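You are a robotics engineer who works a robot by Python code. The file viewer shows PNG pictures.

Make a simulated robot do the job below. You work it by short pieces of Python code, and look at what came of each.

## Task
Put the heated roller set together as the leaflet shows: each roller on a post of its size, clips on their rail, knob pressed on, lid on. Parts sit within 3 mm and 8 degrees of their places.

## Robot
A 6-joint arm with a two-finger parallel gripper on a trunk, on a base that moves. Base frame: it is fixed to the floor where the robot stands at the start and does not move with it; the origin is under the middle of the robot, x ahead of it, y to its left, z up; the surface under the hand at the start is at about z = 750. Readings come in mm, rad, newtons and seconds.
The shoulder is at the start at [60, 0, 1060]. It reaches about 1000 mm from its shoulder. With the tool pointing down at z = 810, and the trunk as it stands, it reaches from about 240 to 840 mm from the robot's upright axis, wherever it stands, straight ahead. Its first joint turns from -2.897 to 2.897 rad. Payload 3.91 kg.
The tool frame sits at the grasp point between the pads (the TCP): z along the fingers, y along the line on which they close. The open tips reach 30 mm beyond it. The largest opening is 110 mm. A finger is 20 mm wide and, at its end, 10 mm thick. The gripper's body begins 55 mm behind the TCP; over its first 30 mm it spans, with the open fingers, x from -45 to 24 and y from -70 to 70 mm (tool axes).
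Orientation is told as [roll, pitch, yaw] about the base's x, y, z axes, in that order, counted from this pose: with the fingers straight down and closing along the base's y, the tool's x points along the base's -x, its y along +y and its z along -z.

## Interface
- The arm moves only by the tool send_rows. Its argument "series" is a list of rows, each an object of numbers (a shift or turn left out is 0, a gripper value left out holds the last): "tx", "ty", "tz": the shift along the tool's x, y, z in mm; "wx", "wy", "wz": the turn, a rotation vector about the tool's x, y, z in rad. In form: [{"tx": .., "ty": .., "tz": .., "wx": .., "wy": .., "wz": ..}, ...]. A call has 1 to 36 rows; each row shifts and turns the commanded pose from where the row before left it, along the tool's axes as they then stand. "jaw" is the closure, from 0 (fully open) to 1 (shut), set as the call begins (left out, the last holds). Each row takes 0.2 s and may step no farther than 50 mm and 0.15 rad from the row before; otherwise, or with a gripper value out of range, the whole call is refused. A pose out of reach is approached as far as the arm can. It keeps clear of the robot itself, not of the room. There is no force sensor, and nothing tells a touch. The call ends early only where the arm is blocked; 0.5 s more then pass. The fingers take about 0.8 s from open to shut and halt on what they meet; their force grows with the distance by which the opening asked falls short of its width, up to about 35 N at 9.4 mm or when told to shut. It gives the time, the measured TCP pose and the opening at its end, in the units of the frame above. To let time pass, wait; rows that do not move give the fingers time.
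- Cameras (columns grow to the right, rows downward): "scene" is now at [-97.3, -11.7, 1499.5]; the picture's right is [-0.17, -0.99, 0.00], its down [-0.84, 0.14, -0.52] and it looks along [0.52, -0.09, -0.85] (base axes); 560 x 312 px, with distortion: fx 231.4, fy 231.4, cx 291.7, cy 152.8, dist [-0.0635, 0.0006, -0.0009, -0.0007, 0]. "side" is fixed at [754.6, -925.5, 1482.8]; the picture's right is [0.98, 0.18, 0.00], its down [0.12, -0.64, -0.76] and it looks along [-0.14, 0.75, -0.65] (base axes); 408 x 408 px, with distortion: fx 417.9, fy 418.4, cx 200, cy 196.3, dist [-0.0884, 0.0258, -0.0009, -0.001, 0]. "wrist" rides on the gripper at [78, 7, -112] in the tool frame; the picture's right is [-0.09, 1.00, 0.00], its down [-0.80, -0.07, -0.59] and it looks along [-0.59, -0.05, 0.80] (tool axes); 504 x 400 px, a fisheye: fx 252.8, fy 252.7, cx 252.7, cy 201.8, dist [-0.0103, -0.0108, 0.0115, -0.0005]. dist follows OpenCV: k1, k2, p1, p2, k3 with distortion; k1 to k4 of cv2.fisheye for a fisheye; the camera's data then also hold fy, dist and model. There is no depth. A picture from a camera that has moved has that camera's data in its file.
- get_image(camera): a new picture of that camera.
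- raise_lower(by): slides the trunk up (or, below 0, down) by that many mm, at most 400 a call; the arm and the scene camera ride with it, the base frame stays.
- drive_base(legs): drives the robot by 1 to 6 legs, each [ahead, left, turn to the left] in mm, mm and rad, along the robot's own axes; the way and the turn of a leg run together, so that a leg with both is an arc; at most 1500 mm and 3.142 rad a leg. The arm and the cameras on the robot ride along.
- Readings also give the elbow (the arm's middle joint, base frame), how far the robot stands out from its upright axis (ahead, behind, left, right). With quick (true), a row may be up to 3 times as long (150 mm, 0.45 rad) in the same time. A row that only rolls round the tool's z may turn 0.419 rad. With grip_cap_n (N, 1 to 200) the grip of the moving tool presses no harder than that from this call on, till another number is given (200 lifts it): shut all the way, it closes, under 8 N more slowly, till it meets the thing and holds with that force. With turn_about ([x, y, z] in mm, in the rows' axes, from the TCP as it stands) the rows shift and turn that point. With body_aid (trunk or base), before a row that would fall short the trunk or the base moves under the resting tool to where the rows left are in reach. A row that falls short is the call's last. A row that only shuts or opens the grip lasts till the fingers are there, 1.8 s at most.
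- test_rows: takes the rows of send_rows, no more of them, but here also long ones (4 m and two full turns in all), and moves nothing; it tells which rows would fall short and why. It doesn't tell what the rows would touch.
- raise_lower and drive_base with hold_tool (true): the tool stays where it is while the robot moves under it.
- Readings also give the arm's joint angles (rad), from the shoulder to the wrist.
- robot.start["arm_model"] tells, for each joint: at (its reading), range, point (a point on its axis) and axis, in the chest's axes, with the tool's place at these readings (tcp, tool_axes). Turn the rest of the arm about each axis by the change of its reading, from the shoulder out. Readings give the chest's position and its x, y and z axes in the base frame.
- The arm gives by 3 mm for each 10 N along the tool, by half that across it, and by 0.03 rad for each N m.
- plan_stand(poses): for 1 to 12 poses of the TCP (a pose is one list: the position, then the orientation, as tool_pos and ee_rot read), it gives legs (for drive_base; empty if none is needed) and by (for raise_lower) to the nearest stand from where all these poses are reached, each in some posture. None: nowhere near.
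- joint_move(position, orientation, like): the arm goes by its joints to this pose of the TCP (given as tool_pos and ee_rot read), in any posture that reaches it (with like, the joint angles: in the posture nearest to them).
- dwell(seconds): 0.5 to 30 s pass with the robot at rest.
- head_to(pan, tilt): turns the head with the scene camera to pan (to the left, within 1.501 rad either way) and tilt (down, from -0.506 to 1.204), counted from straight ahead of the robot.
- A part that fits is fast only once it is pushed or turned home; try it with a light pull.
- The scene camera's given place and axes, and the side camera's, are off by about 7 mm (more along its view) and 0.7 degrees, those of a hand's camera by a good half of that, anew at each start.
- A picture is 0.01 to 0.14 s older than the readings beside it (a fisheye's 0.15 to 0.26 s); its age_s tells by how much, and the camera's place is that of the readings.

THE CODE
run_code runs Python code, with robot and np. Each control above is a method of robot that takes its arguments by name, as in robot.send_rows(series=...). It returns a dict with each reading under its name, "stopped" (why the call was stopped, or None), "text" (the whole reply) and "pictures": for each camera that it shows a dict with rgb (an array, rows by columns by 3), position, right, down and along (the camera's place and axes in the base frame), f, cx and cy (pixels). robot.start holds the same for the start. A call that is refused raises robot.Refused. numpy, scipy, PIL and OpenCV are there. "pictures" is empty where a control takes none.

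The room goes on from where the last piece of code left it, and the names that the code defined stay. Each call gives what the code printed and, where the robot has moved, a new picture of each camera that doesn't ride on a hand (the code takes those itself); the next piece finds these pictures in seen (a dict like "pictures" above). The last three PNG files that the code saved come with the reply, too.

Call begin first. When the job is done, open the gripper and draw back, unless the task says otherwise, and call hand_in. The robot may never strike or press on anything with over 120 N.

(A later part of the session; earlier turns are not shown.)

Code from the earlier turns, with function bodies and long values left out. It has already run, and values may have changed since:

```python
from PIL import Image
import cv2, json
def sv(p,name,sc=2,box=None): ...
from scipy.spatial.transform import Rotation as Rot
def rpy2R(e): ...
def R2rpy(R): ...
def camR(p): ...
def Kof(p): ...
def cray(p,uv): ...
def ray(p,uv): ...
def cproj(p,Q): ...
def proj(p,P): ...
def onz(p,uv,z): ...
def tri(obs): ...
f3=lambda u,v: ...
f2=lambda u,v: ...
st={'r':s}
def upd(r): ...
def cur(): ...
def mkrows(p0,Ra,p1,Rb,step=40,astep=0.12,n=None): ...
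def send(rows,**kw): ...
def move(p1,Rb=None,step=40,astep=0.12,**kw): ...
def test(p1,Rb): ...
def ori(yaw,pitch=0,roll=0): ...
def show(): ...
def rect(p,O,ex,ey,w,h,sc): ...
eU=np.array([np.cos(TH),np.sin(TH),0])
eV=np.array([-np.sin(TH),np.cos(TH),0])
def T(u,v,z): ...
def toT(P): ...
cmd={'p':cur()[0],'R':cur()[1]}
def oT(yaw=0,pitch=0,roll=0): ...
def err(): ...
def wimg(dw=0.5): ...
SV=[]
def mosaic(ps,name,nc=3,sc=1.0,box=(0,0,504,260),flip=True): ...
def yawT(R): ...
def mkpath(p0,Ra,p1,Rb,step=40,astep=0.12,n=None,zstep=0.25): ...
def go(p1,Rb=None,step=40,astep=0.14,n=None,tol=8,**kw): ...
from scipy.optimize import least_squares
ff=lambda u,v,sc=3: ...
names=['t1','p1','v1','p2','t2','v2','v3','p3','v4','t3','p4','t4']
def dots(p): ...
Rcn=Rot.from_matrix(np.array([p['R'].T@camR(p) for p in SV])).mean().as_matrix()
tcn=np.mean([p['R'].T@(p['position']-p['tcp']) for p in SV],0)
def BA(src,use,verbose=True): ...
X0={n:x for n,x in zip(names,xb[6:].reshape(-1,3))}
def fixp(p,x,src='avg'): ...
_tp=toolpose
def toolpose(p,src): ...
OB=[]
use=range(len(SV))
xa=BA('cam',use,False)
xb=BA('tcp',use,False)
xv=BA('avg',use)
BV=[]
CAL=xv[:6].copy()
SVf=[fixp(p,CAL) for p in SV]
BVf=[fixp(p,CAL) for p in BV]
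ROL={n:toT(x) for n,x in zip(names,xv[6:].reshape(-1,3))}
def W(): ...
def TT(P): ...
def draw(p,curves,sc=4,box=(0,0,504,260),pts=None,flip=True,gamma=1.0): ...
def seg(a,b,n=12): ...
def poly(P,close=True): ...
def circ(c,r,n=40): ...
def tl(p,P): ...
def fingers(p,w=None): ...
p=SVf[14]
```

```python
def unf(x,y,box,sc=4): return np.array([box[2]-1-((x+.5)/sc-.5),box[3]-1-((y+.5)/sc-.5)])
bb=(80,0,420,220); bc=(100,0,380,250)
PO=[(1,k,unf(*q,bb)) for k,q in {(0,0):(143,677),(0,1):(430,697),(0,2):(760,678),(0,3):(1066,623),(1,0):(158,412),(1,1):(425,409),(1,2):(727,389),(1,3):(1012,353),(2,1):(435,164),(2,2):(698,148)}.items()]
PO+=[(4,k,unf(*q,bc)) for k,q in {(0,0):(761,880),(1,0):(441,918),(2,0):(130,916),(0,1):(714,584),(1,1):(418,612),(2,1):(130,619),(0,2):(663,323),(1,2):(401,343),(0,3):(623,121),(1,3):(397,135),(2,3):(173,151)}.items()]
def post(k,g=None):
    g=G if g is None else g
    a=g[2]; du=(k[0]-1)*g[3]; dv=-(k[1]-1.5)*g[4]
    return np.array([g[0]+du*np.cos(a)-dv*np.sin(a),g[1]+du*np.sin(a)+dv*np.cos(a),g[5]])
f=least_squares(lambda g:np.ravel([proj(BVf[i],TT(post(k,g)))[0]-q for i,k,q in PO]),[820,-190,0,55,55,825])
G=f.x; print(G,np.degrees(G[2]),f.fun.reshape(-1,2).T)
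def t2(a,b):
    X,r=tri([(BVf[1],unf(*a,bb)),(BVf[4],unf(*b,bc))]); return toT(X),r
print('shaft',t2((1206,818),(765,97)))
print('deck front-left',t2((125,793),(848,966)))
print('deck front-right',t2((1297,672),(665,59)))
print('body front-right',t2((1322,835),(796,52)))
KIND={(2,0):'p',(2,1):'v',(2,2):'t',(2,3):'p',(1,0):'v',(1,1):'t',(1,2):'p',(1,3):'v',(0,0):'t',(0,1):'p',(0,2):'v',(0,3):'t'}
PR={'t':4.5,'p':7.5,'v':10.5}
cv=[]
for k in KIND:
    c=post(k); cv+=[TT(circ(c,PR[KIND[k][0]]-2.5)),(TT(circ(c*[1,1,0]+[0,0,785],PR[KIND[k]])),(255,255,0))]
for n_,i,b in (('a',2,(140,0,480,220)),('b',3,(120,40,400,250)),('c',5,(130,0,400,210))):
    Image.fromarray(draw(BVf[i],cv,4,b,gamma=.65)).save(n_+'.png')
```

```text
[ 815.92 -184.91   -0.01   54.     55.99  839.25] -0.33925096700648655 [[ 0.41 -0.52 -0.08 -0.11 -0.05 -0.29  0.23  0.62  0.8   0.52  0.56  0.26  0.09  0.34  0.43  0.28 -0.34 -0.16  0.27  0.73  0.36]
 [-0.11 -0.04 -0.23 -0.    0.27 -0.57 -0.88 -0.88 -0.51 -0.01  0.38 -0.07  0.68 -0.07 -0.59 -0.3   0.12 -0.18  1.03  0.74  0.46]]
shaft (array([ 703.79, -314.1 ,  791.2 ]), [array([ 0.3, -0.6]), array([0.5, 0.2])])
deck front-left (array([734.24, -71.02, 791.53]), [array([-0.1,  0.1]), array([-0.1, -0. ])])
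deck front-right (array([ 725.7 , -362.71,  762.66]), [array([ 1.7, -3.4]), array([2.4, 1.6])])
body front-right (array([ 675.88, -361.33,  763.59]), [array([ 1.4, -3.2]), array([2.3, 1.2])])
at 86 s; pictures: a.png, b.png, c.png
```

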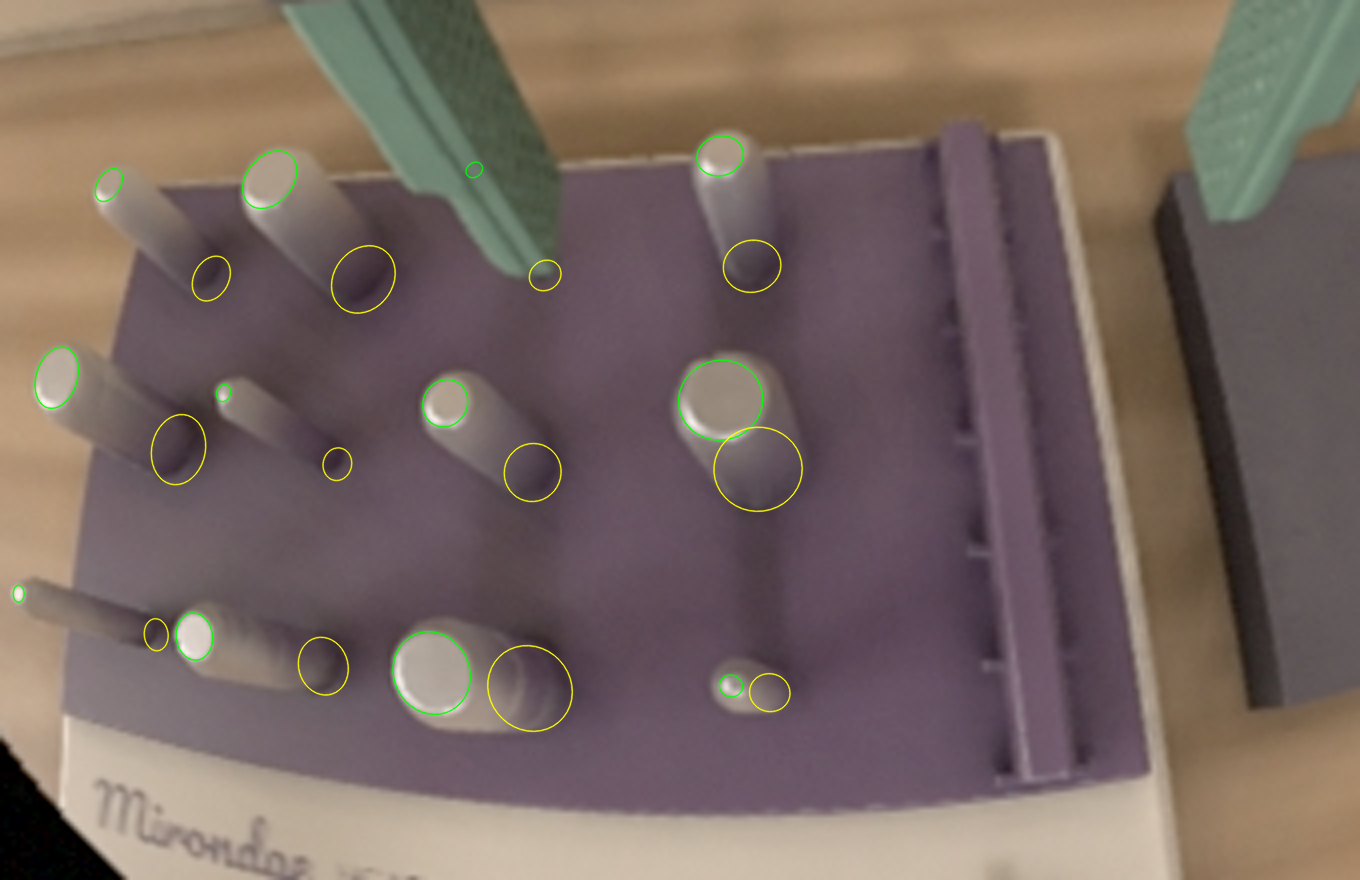

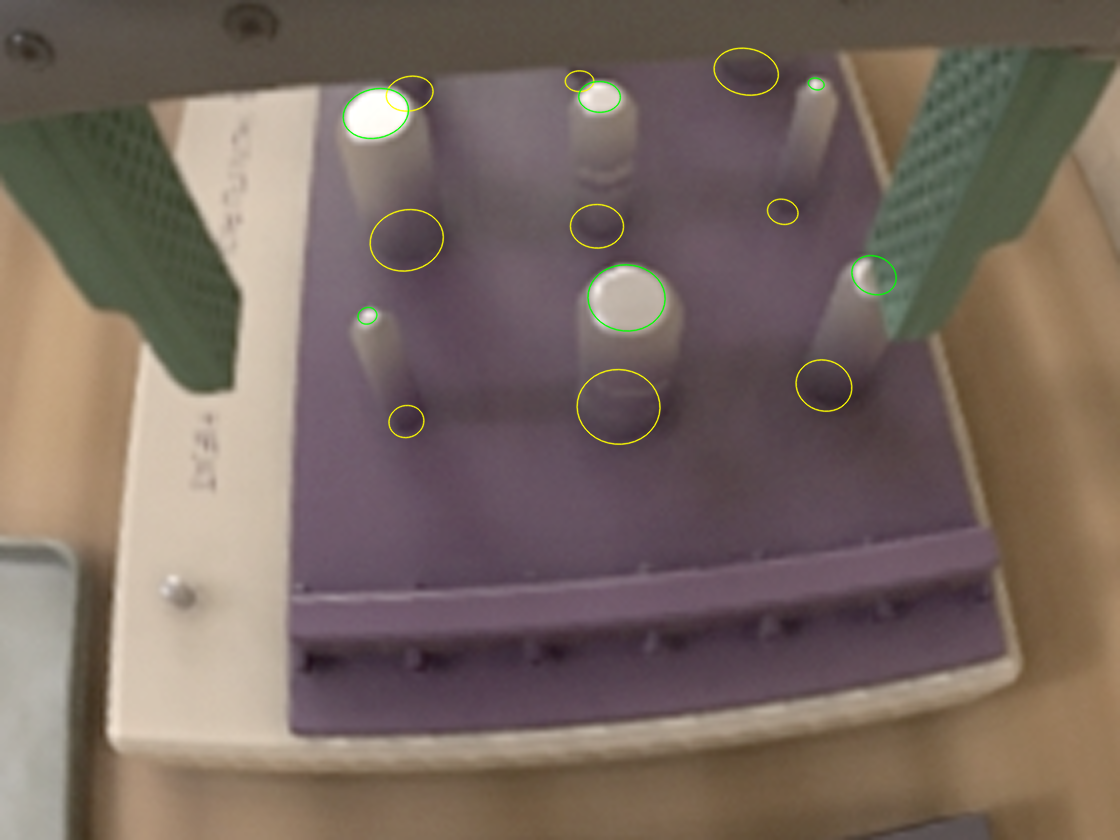

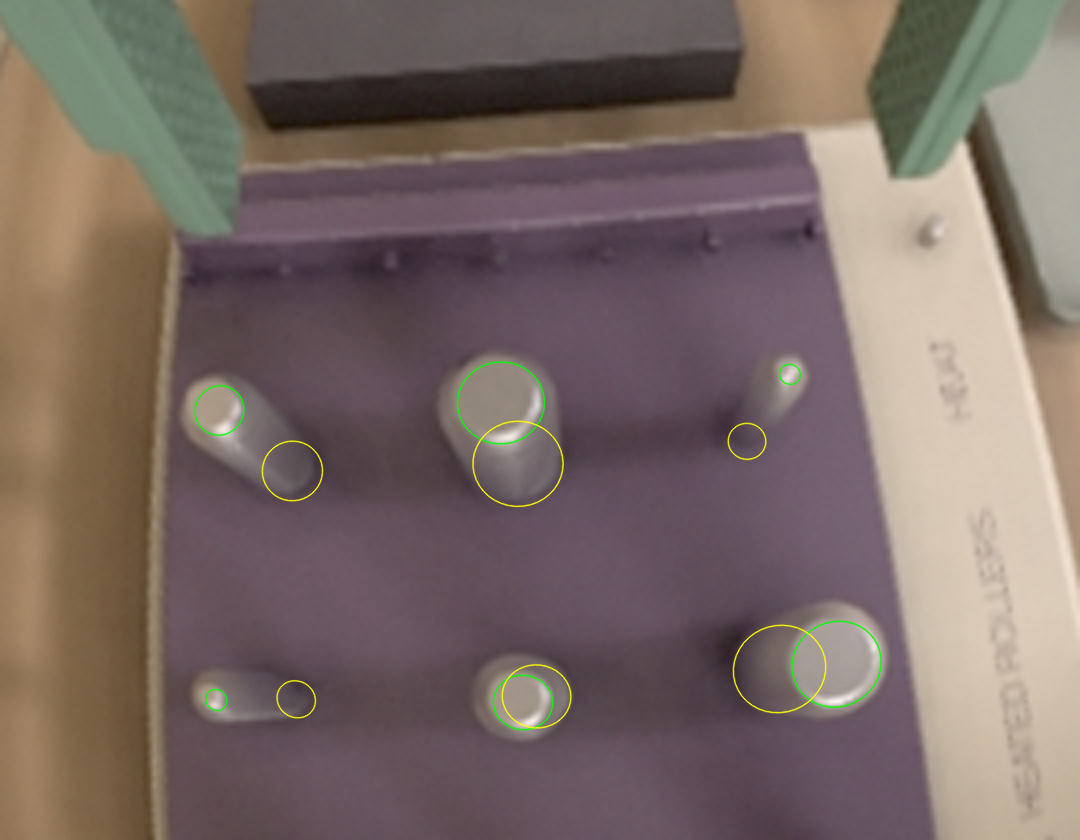

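```python
RR={'t':10,'p':13,'v':16}
def rolc(n,zb=754): c=ROL[n]; return [TT(circ(c*[1,1,0]+[0,0,813.5],RR[n[0]])),(TT(circ(c*[1,1,0]+[0,0,zb],RR[n[0]])),(255,255,0))]
cv=sum([rolc(n) for n in names],[])
Image.fromarray(draw(SVf[7],cv,5,(70,50,370,200))).save('a.png')
Image.fromarray(draw(SVf[13],[],4,(80,10,430,250),gamma=.8)).save('b.png')
Image.fromarray(draw(SVf[6],[],4,(80,60,450,250),gamma=.8)).save('c.png')
p=SVf[14]
for q in [(330,357),(297,350),(165,165),(1185,290),(1222,277),(1320,97)]:
    d=ray(p,unf(*q,(70,120,450,260)))[0]@p['Rt']; o=(p['position']-p['t'])@p['Rt']; print(q,o+d*(10-o[0])/d[0])
```

```text
(330, 357) [10.   64.66  2.9 ]
(297, 350) [10.   69.24  0.46]
(165, 165) [ 10.    69.78 -42.05]
(1185, 290) [ 10.   -64.5    2.39]
(1222, 277) [ 10.   -70.05  -0.27]
(1320, 97) [ 10.   -69.69 -39.86]
at 86 s; pictures: a.png, b.png, c.png
```

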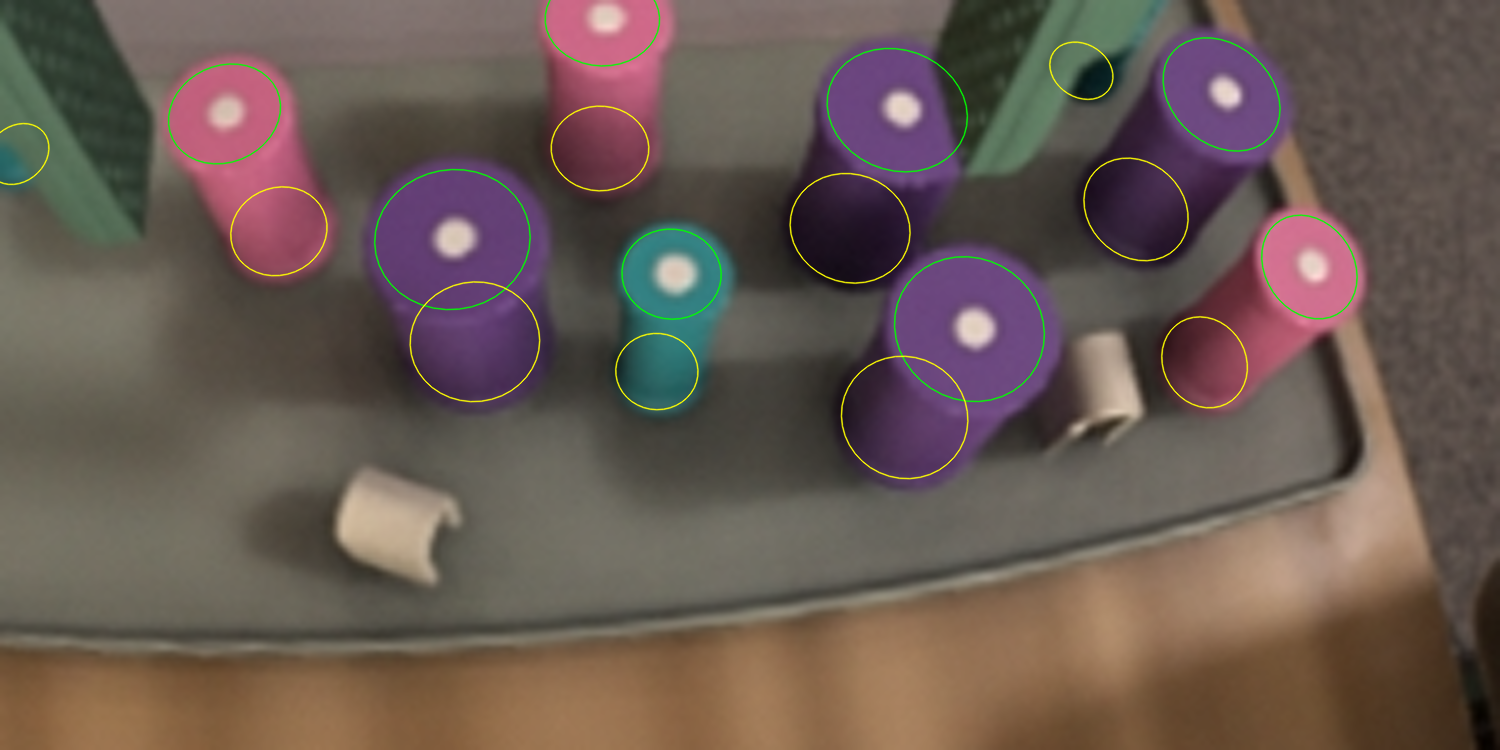

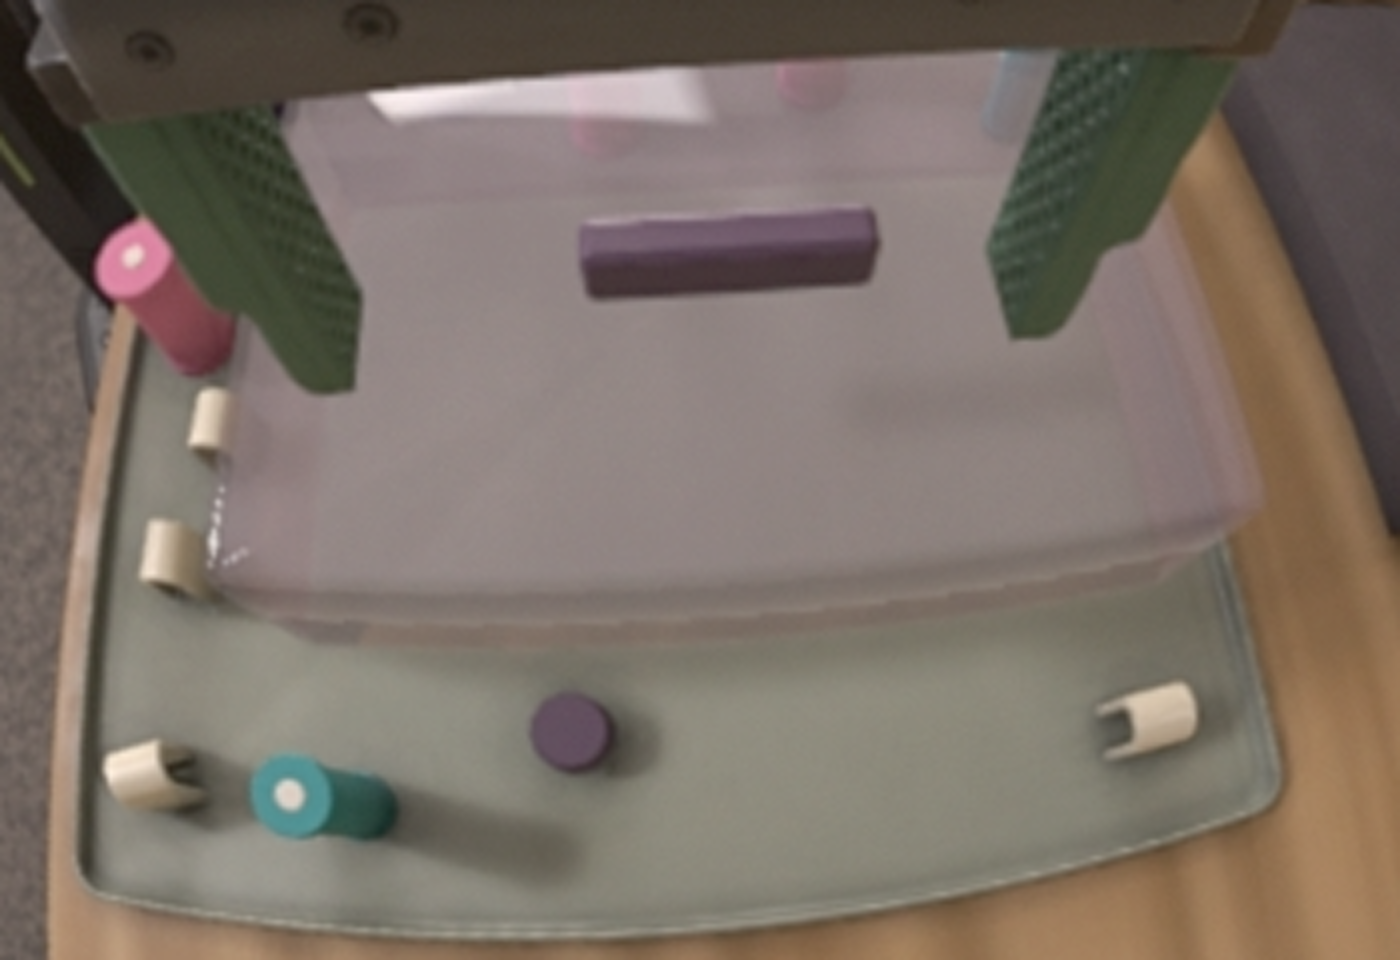

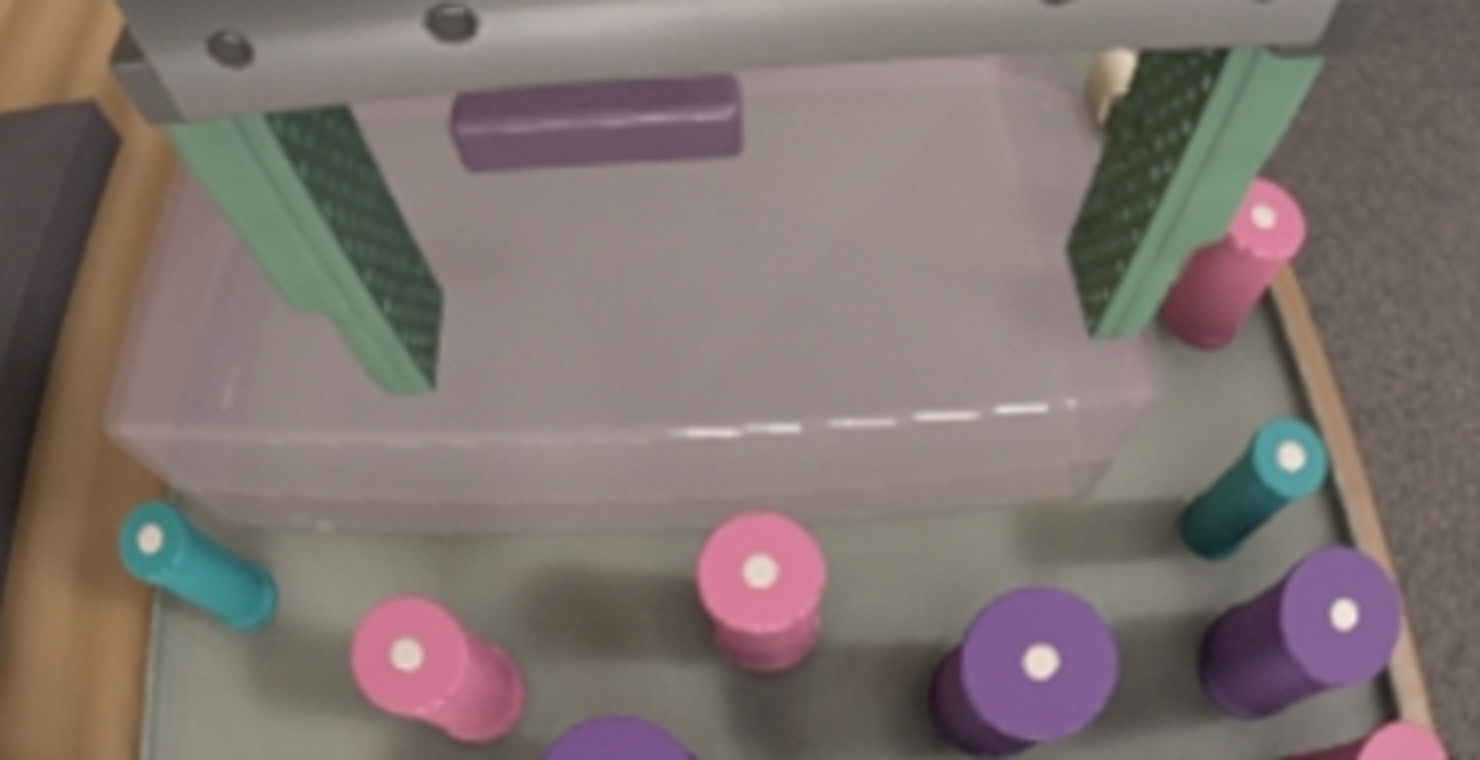

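```python
b1=(80,10,430,250); b2=(80,60,450,250)
def oz(p,q,box,z,sc=4): return toT(onz(p,unf(*q,box,sc),z)[0])
def tr(*obs):
    X,r=tri([(p,unf(*q,b)) for p,q,b in obs]); return toT(X),np.ravel(r)
print('handle',tr((SVf[13],(583,240),b1),(SVf[6],(738,95),b2)),tr((SVf[13],(876,223),b1),(SVf[6],(455,110),b2)))
for q in [(308,643),(1160,582),(345,210)]: print('bot',oz(SVf[13],q,b1,754))
for q in [(225,527),(1082,497)]: print('bot',oz(SVf[6],q,b2,754))
for z in (820,825,830):
  print(z,[oz(SVf[13],q,b1,z) for q in [(208,582),(1262,505)]],[oz(SVf[6],q,b2,z) for q in [(107,432),(1160,395)]])
print('knob',oz(SVf[13],(570,732),b1,768))
for q in [(212,420),(162,550),(135,772),(1165,715)]: print('clip',oz(SVf[13],q,b1,778))
for q in [(395,515),(1108,380)]: print('clip',oz(SVf[7],q,(70,50,370,200),778,5))
def ortho(p,u0,u1,v0,v1,z,sc=4):
    return rect(p,T(u1,v1,z),-eV,-eU,v1-v0,u1-u0,sc)
Image.fromarray(np.hstack([ortho(SVf[3],270,480,-720,-290,776,2.5)])).save('a.png')
```

```text
handle (array([ 458.64, -535.55,  849.3 ]), array([ 0.5, -0. ,  0.5, -0.1])) (array([ 535.84, -538.3 ,  850.12]), array([ 0.6, -0.2,  0.6,  0. ]))
bot [ 355.12 -620.15  754.  ]
bot [ 634.64 -628.53  754.  ]
bot [ 355.62 -448.6   754.  ]
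bot [ 639.68 -453.64  754.  ]
bot [ 361.64 -446.38  754.  ]
820 [array([ 350.31, -617.49,  820.  ]), array([ 639.94, -625.45,  820.  ])] [array([ 645.84, -458.46,  820.  ]), array([ 356.77, -449.85,  820.  ])]
825 [array([ 352.85, -618.81,  825.  ]), array([ 636.66, -626.62,  825.  ])] [array([ 641.81, -456.2 ,  825.  ]), array([ 359.08, -447.77,  825.  ])]
830 [array([ 355.4 , -620.14,  830.  ]), array([ 633.38, -627.79,  830.  ])] [array([ 637.77, -453.93,  830.  ]), array([ 361.39, -445.7 ,  830.  ])]
knob [ 441.18 -651.42  768.  ]
clip [ 323.98 -549.63  778.  ]
clip [ 310.65 -596.15  778.  ]
clip [ 306.2  -670.06  778.  ]
clip [ 614.09 -674.52  778.  ]
clip [ 517.14 -317.96  778.  ]
clip [ 352.45 -328.48  778.  ]
at 86 s; pictures: a.png
```

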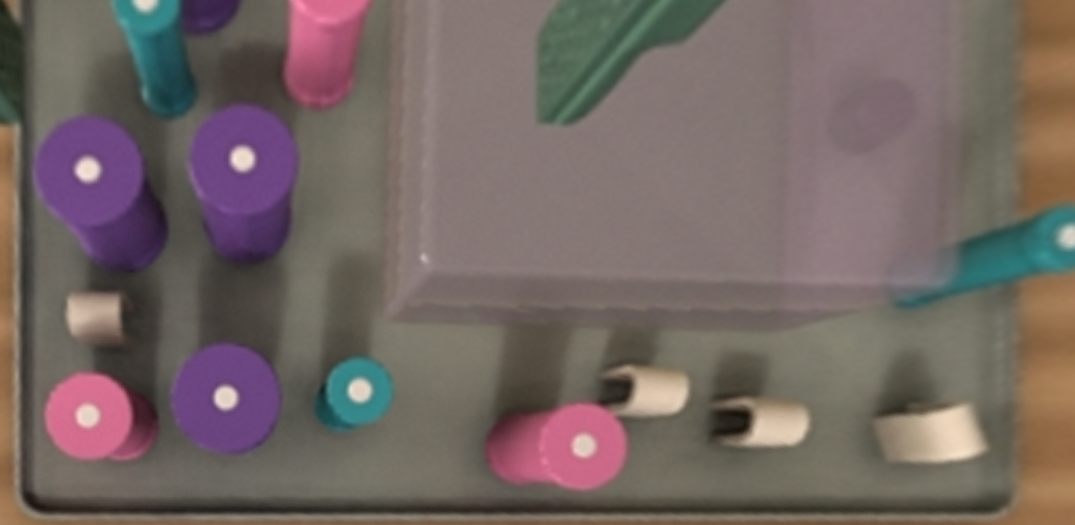

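```python
RR={'t':11.5,'p':15,'v':18.5}
LID=np.array([(355,-620),(635,-628),(640,-454),(360,-446.)])
left=set(names)
def fpts(c,yaw,w,th=15):
    a=np.radians(yaw); ex=np.array([np.cos(a),np.sin(a)]); ey=np.array([-np.sin(a),np.cos(a)])
    P=[c[:2]+x*ex+sg*y*ey for sg in (1,-1) for x in np.linspace(-10,10,5) for y in (w/2,w/2+th/2,w/2+th)]
    return np.array(P)
def clear(c,yaw,w,skip=None):
    P=fpts(c,yaw,w,11); m=1e9
    for n in left:
        if n!=skip: m=min(m,np.linalg.norm(P-ROL[n][:2],axis=1).min()-RR[n[0]])
    for q in fpts(c,yaw,w,15): m=min(m,-cv2.pointPolygonTest(LID.astype(np.float32),(float(q[0]),float(q[1])),True))
    return m
def best(n):
    w=2*RR[n[0]]+12
    return [(y,round(clear(ROL[n],y,w,n))) for y in range(-90,91,15)]
for n in names:
    if n[0]=='t': print(n,ROL[n],best(n))
def jaw(w): return float(np.clip(1-w/110,0,1))
def fine(P,R=None,tolxy=0.5,tolz=0.8,it=4,verbose=False,**kw):
    # P in table coords; closes the loop on the measured TCP
    P=np.array(P,float); Pb=TT(P)[0]
    if R is None: R=cmd['R']
    go(Pb,R,**kw)
    for i in range(it):
        upd(robot.dwell(seconds=0.5)); e=toT(cur()[0]-Pb)
        if verbose: print('  fine',e)
        if np.hypot(*e[:2])<tolxy and abs(e[2])<tolz: break
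        if i<it-1: go(cmd['p']-TT(e)[0]*0.85)
    return e
def rel(du=0,dv=0,dz=0,**kw): return go(cmd['p']+T(du,dv,dz),**kw)
def pos(): return toT(cur()[0])
go(T(700,-330,940),oT(-45))
```

```text
t1 [ 627.6  -429.49  814.65] [(-90, 13), (-75, 5), (-60, -1), (-45, -6), (-30, -9), (-15, -10), (0, -9), (15, -10), (30, -5), (45, 0), (60, 5), (75, 11), (90, 13)]
t2 [ 455.31 -354.97  814.04] [(-90, -3), (-75, -2), (-60, 4), (-45, 11), (-30, 16), (-15, 19), (0, 16), (15, 10), (30, 4), (45, -2), (60, -3), (75, -2), (90, -3)]
t3 [ 320.24 -428.45  813.64] [(-90, 10), (-75, 17), (-60, 13), (-45, 6), (-30, 0), (-15, -2), (0, -1), (15, -2), (30, -2), (45, 3), (60, 10), (75, 11), (90, 10)]
t4 [ 373.19 -673.7   814.06] [(-90, 42), (-75, 34), (-60, 28), (-45, 23), (-30, 20), (-15, 19), (0, 20), (15, 19), (30, 20), (45, 24), (60, 29), (75, 37), (90, 42)]
at 88 s; pictures: scene, side
```

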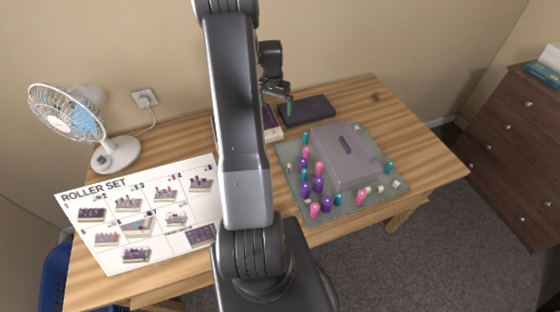

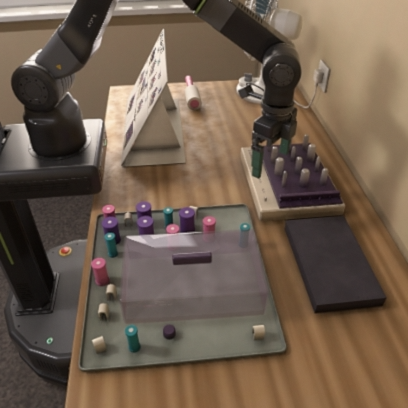

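```python
n='t2'; c=ROL[n]
go(T(c[0],c[1],900),oT(-15),jaw=jaw(36))
print(fine([c[0],c[1],852],verbose=True))
p1=W()
print(fine([c[0],c[1],820],verbose=True,step=12)); show()
p2=W()
Image.fromarray(np.hstack([draw(p,rolc(n)+fingers(p),5,(180,60,330,250)) for p in (p1,p2)])).save('a.png')
```

```text
fine [-0.19 -0.73  0.6 ]
  fine [-0.53  0.93  1.2 ]
  fine [ 0.66  0.37 -1.3 ]
  fine [-0.64  0.55  1.  ]
[-0.64  0.55  1.  ]
  fine [0.23 1.02 2.7 ]
  fine [-0.49 -0.33 -0.9 ]
  fine [-0.72 -0.06  0.1 ]
  fine [-0.72 -0.06  0.1 ]
[-0.72 -0.06  0.1 ]
t 99.2 pos [536.7, -211.3, 820.1] rpy [-0.06 -0.23  1.15] open 35.7 q [0.501, 0.843, 0.0, 1.988, 0.002, 0.305, -0.229]
at 100 s; pictures: scene, side, a.png
```

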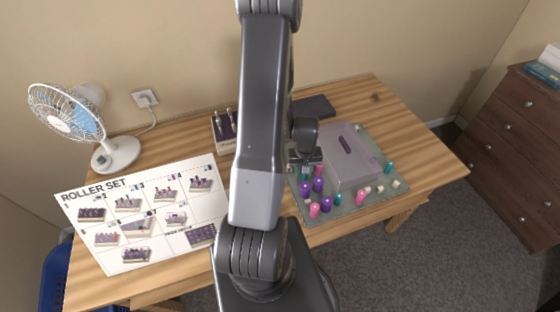

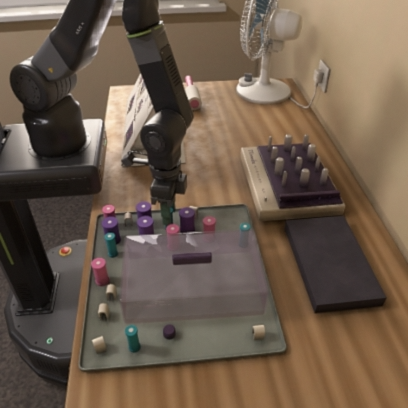

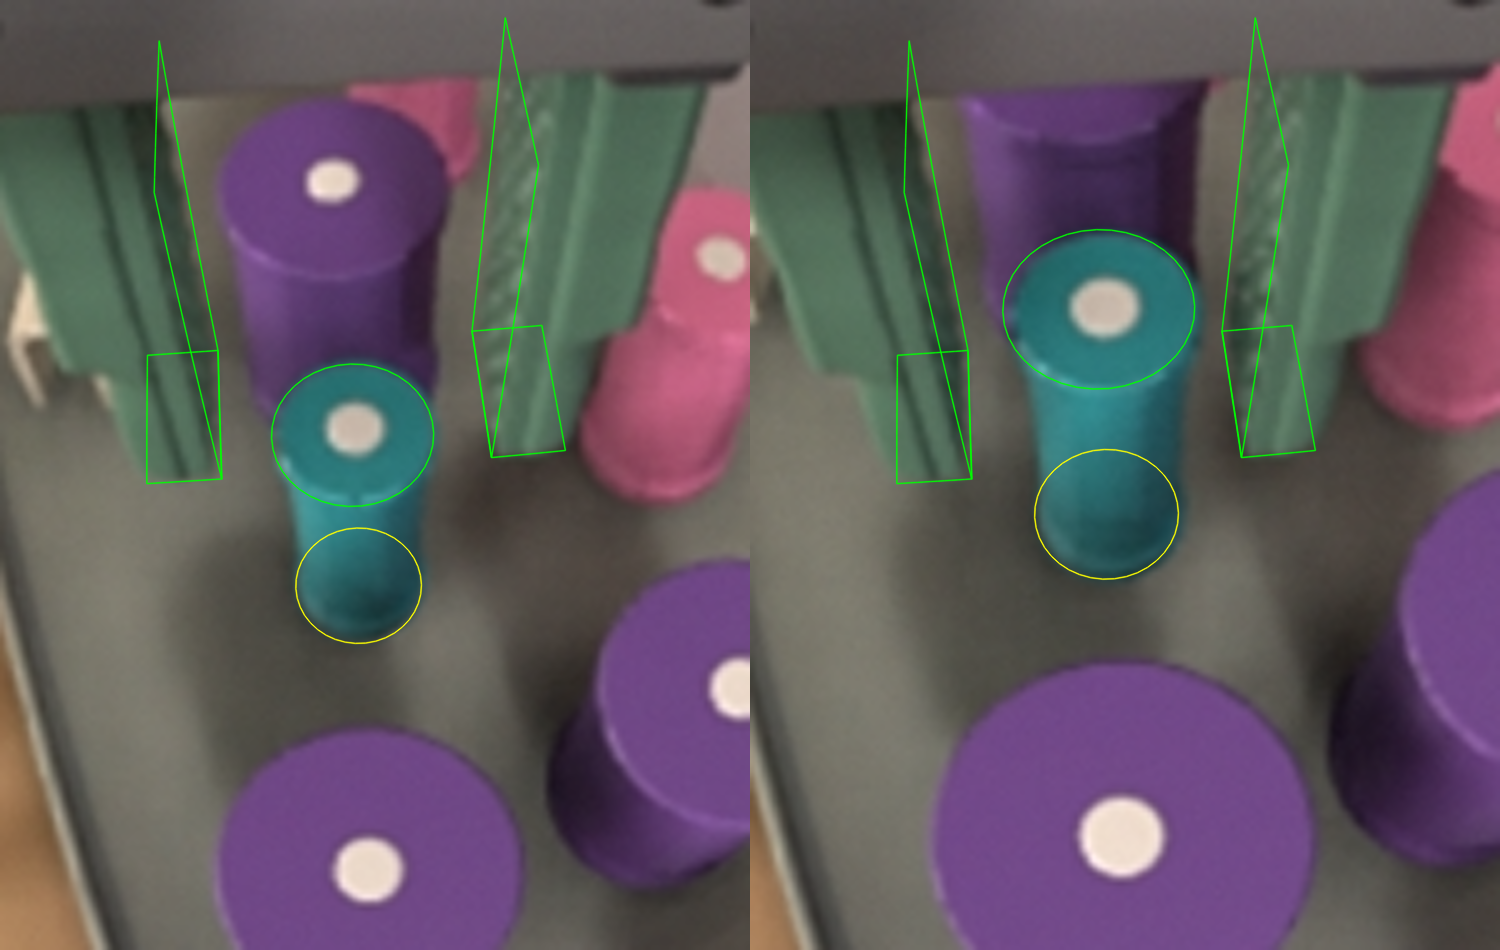

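```python
def hold(n=1,**kw): return upd(robot.send_rows(series=[dict(tx=0.)]*n,**kw))
hold(1,jaw=1.0,grip_cap_n=20); hold(3); show()
p1=W()
rel(dz=70,step=15); rel(dz=40)
p2=W(); show()
def inhand(p,kind,ztop):
    q=proj(p,tl(p,[0,0,ztop]))[0]
    c=[(np.hypot(d[1]-q[0],d[2]-q[1]),d) for d in dots(p) if d[0]==kind]
    d=min(c)[1]; r=ray(p,d[1:3])[0]@p['Rt']; o=(p['position']-p['t'])@p['Rt']
    return o+r*(ztop-o[2])/r[2]
def heldc(p,kind,top,bot=None):
    bot=top+[0,0,60] if bot is None else bot
    return [tl(p,circ(top+[0,0,.5],RR[kind])),(tl(p,circ(bot,RR[kind])),(255,255,0))]
h1=inhand(p1,'t',6); h2=inhand(p2,'t',6); print(h1,h2)
Image.fromarray(np.hstack([draw(p,heldc(p,'t',h),6,(195,90,315,230)) for p,h in ((p1,h1),(p2,h2))])).save('a.png')
```

```text
t 102.4 pos [536.8, -211.1, 820.2] rpy [0.11 0.17 1.15] open 21.8 q [0.501, 0.843, 0.0, 1.981, 0.007, 0.319, -0.234]
t 105.6 pos [535.5, -209.8, 929.5] rpy [0.11 0.11 1.15] open 21.8 q [0.501, 0.538, 0.0, 1.967, 0.003, 0.639, -0.23]
[0.49 0.24 6.  ] [0.55 0.23 6.  ]
at 106 s; pictures: scene, side, a.png
```

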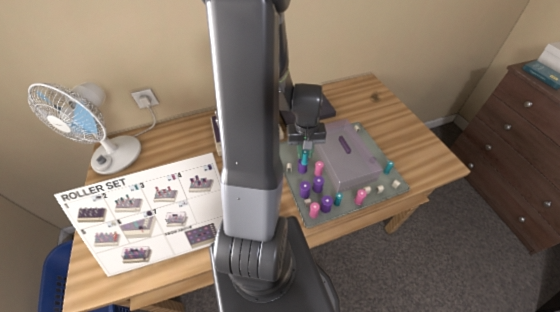

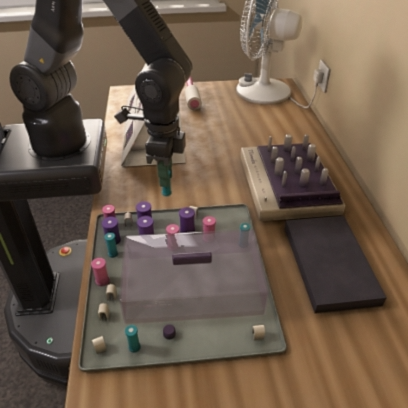

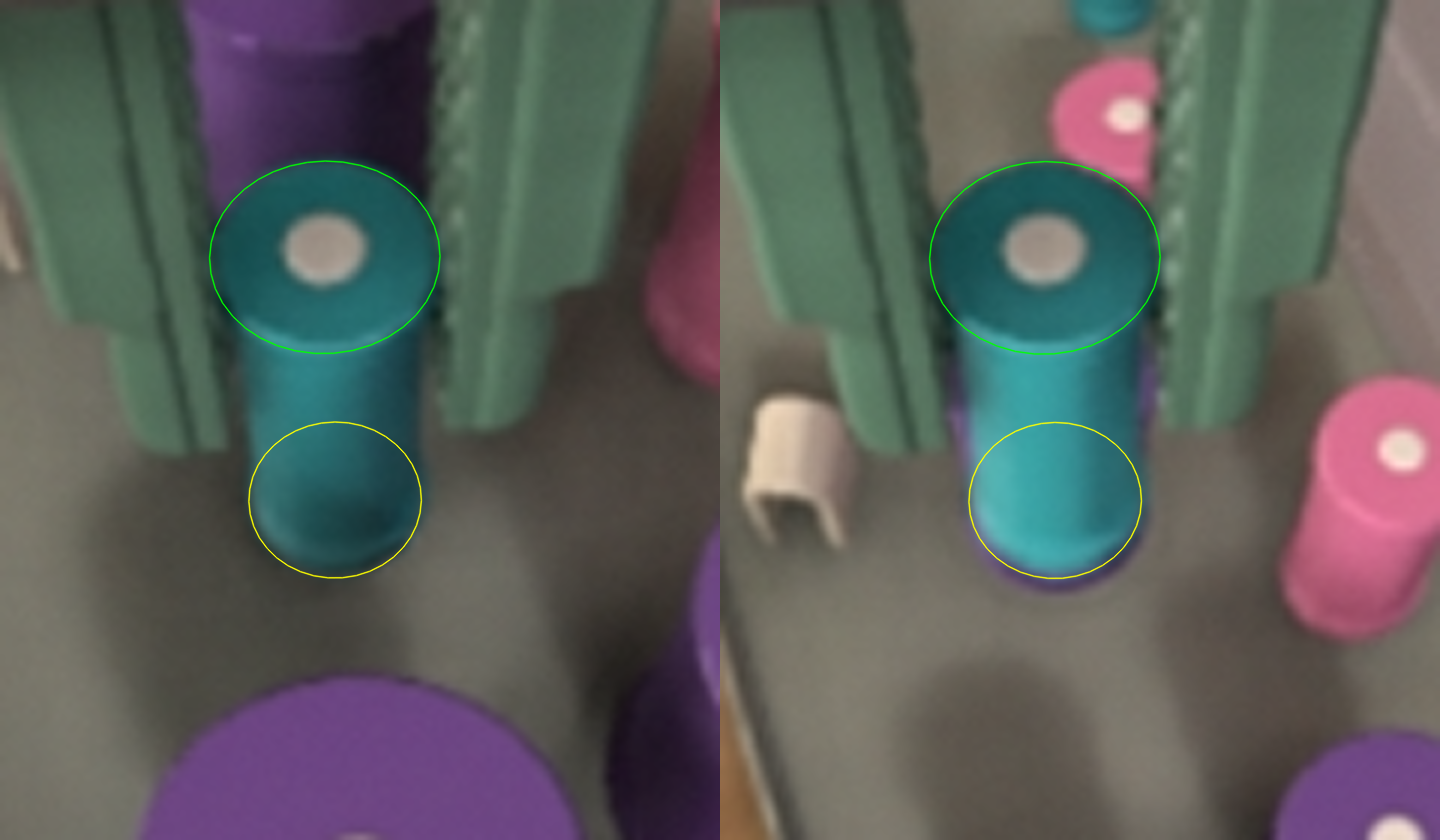

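```python
def postc(k): 
    c=post(k); return [(TT(circ(c,PR[KIND[k][0]]-2.5)),(255,0,0)),(TT(circ(c*[1,1,0]+[0,0,791],PR[KIND[k]])),(255,0,0))]
k=(2,2); c=post(k); R=oT(0); h=h2*[.6,1,1]
tgt=c-toT(R@(h*[1,1,0]))
go(T(tgt[0],tgt[1],940),R)
print(fine([tgt[0],tgt[1],911],verbose=True,step=15))
p1=W(); print(inhand(p1,'t',6)); show()
Image.fromarray(draw(p1,heldc(p1,'t',h)+sum([postc(q) for q in KIND],[]),6,(130,20,380,210),gamma=.8)).save('a.png')
```

```text
fine [-0.2  -1.14  2.3 ]
  fine [-0.21 -0.1   0.9 ]
  fine [0.02 0.67 0.2 ]
  fine [-1.76 -0.05 -0.6 ]
[-1.76 -0.05 -0.6 ]
Traceback (most recent call last):
  File "code20", line 8, in <module>
    p1=W(); print(inhand(p1,'t',6)); show()
                  ~~~~~~^^^^^^^^^^
  File "code19", line 10, in inhand
    d=min(c)[1]; r=ray(p,d[1:3])[0]@p['Rt']; o=(p['position']-p['t'])@p['Rt']
      ~~~^^^
ValueError: min() iterable argument is empty
at 113 s; pictures: scene, side
```

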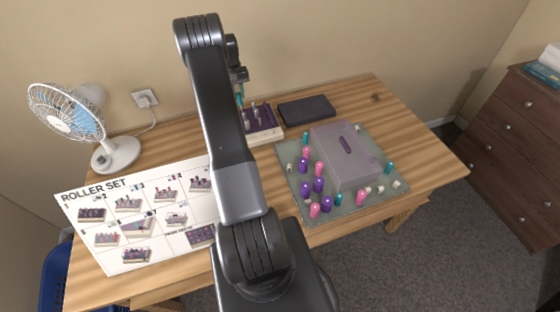

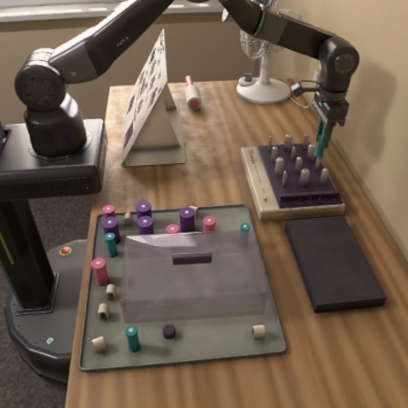

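```python
def inhand(p,kind,ztop):
    q=proj(p,tl(p,[0,0,ztop]))[0]; a=p['rgb'].astype(float)[...,0 if kind=='t' else 1]
    cx,cy=q
    for it,rad in enumerate((11,9,9)):
        x0,y0=int(round(cx)),int(round(cy)); yy,xx=np.mgrid[y0-13:y0+14,x0-13:x0+14]; w=a[y0-13:y0+14,x0-13:x0+14]; d=np.hypot(xx-cx,yy-cy)
        bg=np.median(w[(d>9)&(d<12)]); pk=np.percentile(w[d<8],90)
        w=np.clip((w-bg)/(pk-bg)-.25,0,.5)*(d<rad); cx,cy=(w*xx).sum()/w.sum(),(w*yy).sum()/w.sum()
    if pk-bg<25: raise RuntimeError('no dot')
    r=ray(p,[cx,cy])[0]@p['Rt']; o=(p['position']-p['t'])@p['Rt']
    return o+r*(ztop-o[2])/r[2]
print(inhand(p1,'t',6),inhand(p2,'t',6)); show(); print(toT(p1['t'])-tgt)
Image.fromarray(draw(p1,heldc(p1,'t',h)+sum([postc(q) for q in KIND],[]),6,(130,20,380,210),gamma=.8)).save('a.png')
```

```text
[0.49 0.18 6.  ] [0.43 0.21 6.  ]
t 113.2 pos [893.2, 41.9, 910.5] rpy [-0.17  0.   16.33] open 21.8 q [0.03, 1.14, 0.0, 0.775, -0.005, 1.223, -0.019]
[-1.65  0.11 71.37]
at 113 s; pictures: a.png
```

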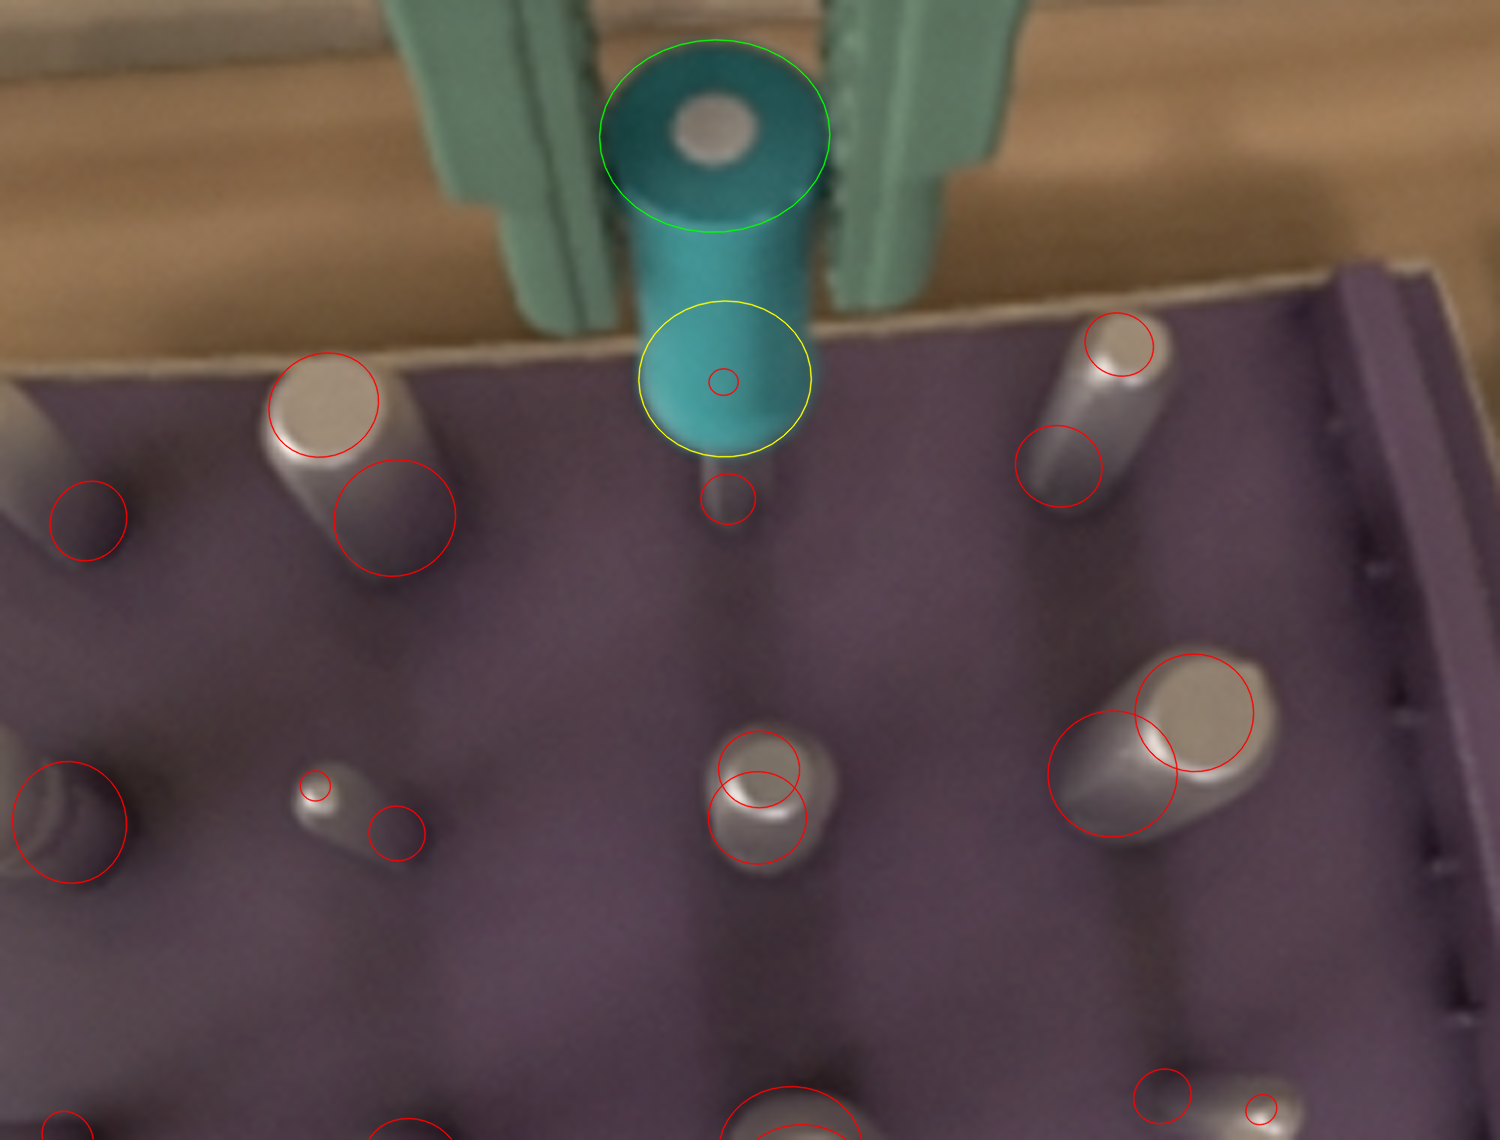

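```python
rel(0.7,-1.0,0)
ps=[]
for dz in (-14,-20,-17):
    rel(dz=dz,step=5); p=W(); ps.append(p); print(toT(p['t'])-tgt*[1,1,0],err()[0],inhand(p,'t',6))
Image.fromarray(np.hstack([draw(p,heldc(p,'t',h)+postc(k),5,(205,80,305,220),gamma=.8) for p in ps])).save('a.png')
```

```text
[  0.97  -1.01 896.81] [-0.67 -0.48  2.59] [0.48 0.16 6.  ]
[  1.56   0.07 875.77] [0.56 0.51 2.19] [0.48 0.16 6.  ]
[  0.34  -1.07 858.57] [-1.17 -0.75  1.69] [0.48 0.13 6.  ]
at 118 s; pictures: scene, side, a.png
```

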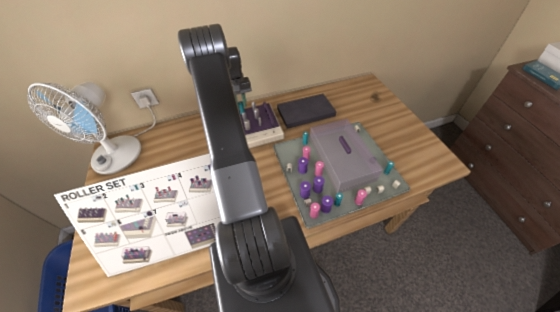

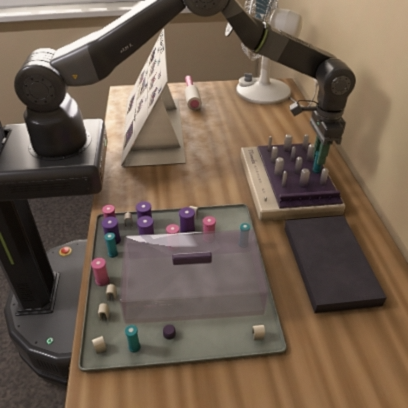

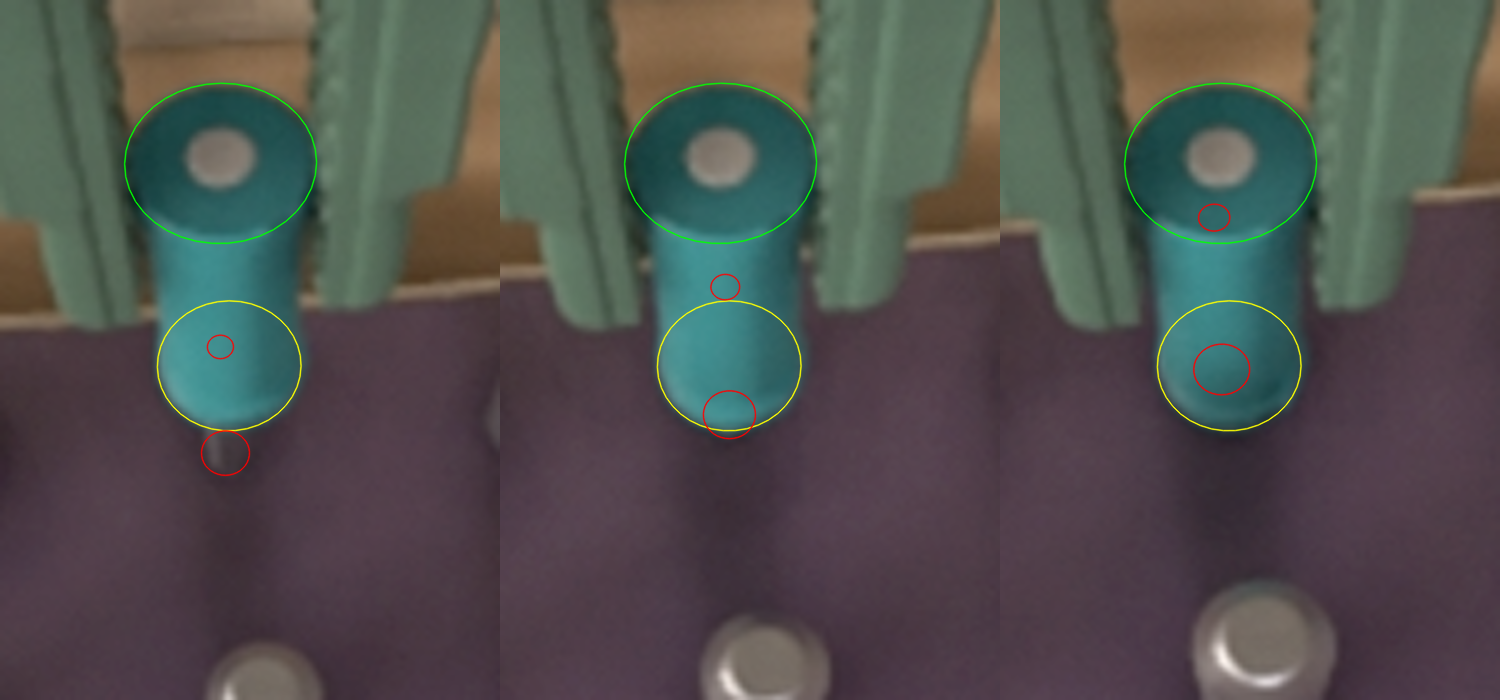

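```python
for i in range(5):
    rel(dz=-2); p=W(); e=err()[0]; print(toT(p['t'])-tgt*[1,1,0],e,inhand(p,'t',6))
    if e[2]>4.5: break
```

```text
[  1.5   -0.55 857.82] [ 0.13 -0.61  2.89] [0.5  0.15 6.  ]
[  1.67  -0.69 857.82] [ 0.29 -0.76  4.89] [0.49 0.15 6.  ]
at 120 s; pictures: scene, side
```

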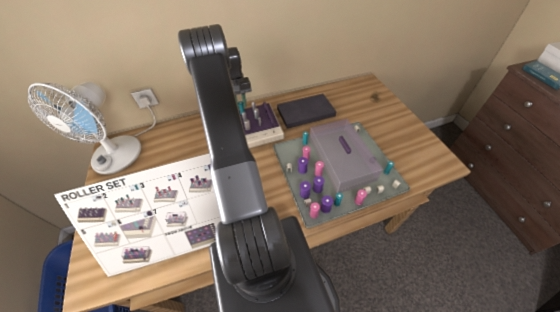

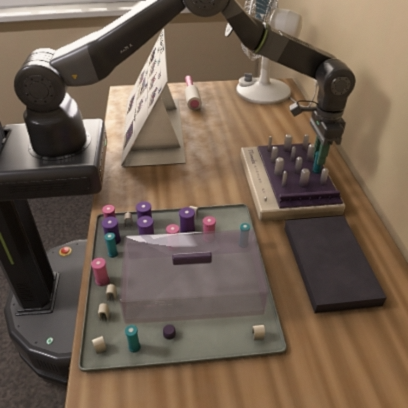

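```python
rel(dz=-2); p=W(); print(toT(p['t'])-tgt*[1,1,0],err()[0],inhand(p,'t',6))
rel(dz=4); hold(1,jaw=jaw(36)); hold(3); show()
rel(dz=45,step=12); p=W(); 
def seatc(k): c=post(k); r=RR[KIND[k]]; return [TT(circ(c*[1,1,0]+[0,0,851.3],r)),(TT(circ(c*[1,1,0]+[0,0,791.7],r)),(255,255,0))]
Image.fromarray(draw(p,seatc(k),6,(170,60,340,210),gamma=.8)).save('a.png')
left.discard('t2'); placed={(2,2)}
```

```text
[  1.57  -0.66 857.79] [ 0.19 -0.73  6.89] [0.47 0.14 6.  ]
t 123.0 pos [896.2, 41.9, 858.2] rpy [-0.17  0.06 16.39] open 35.9 q [0.031, 1.213, 0.0, 0.778, -0.003, 1.15, -0.021]
at 125 s; pictures: scene, side, a.png
```

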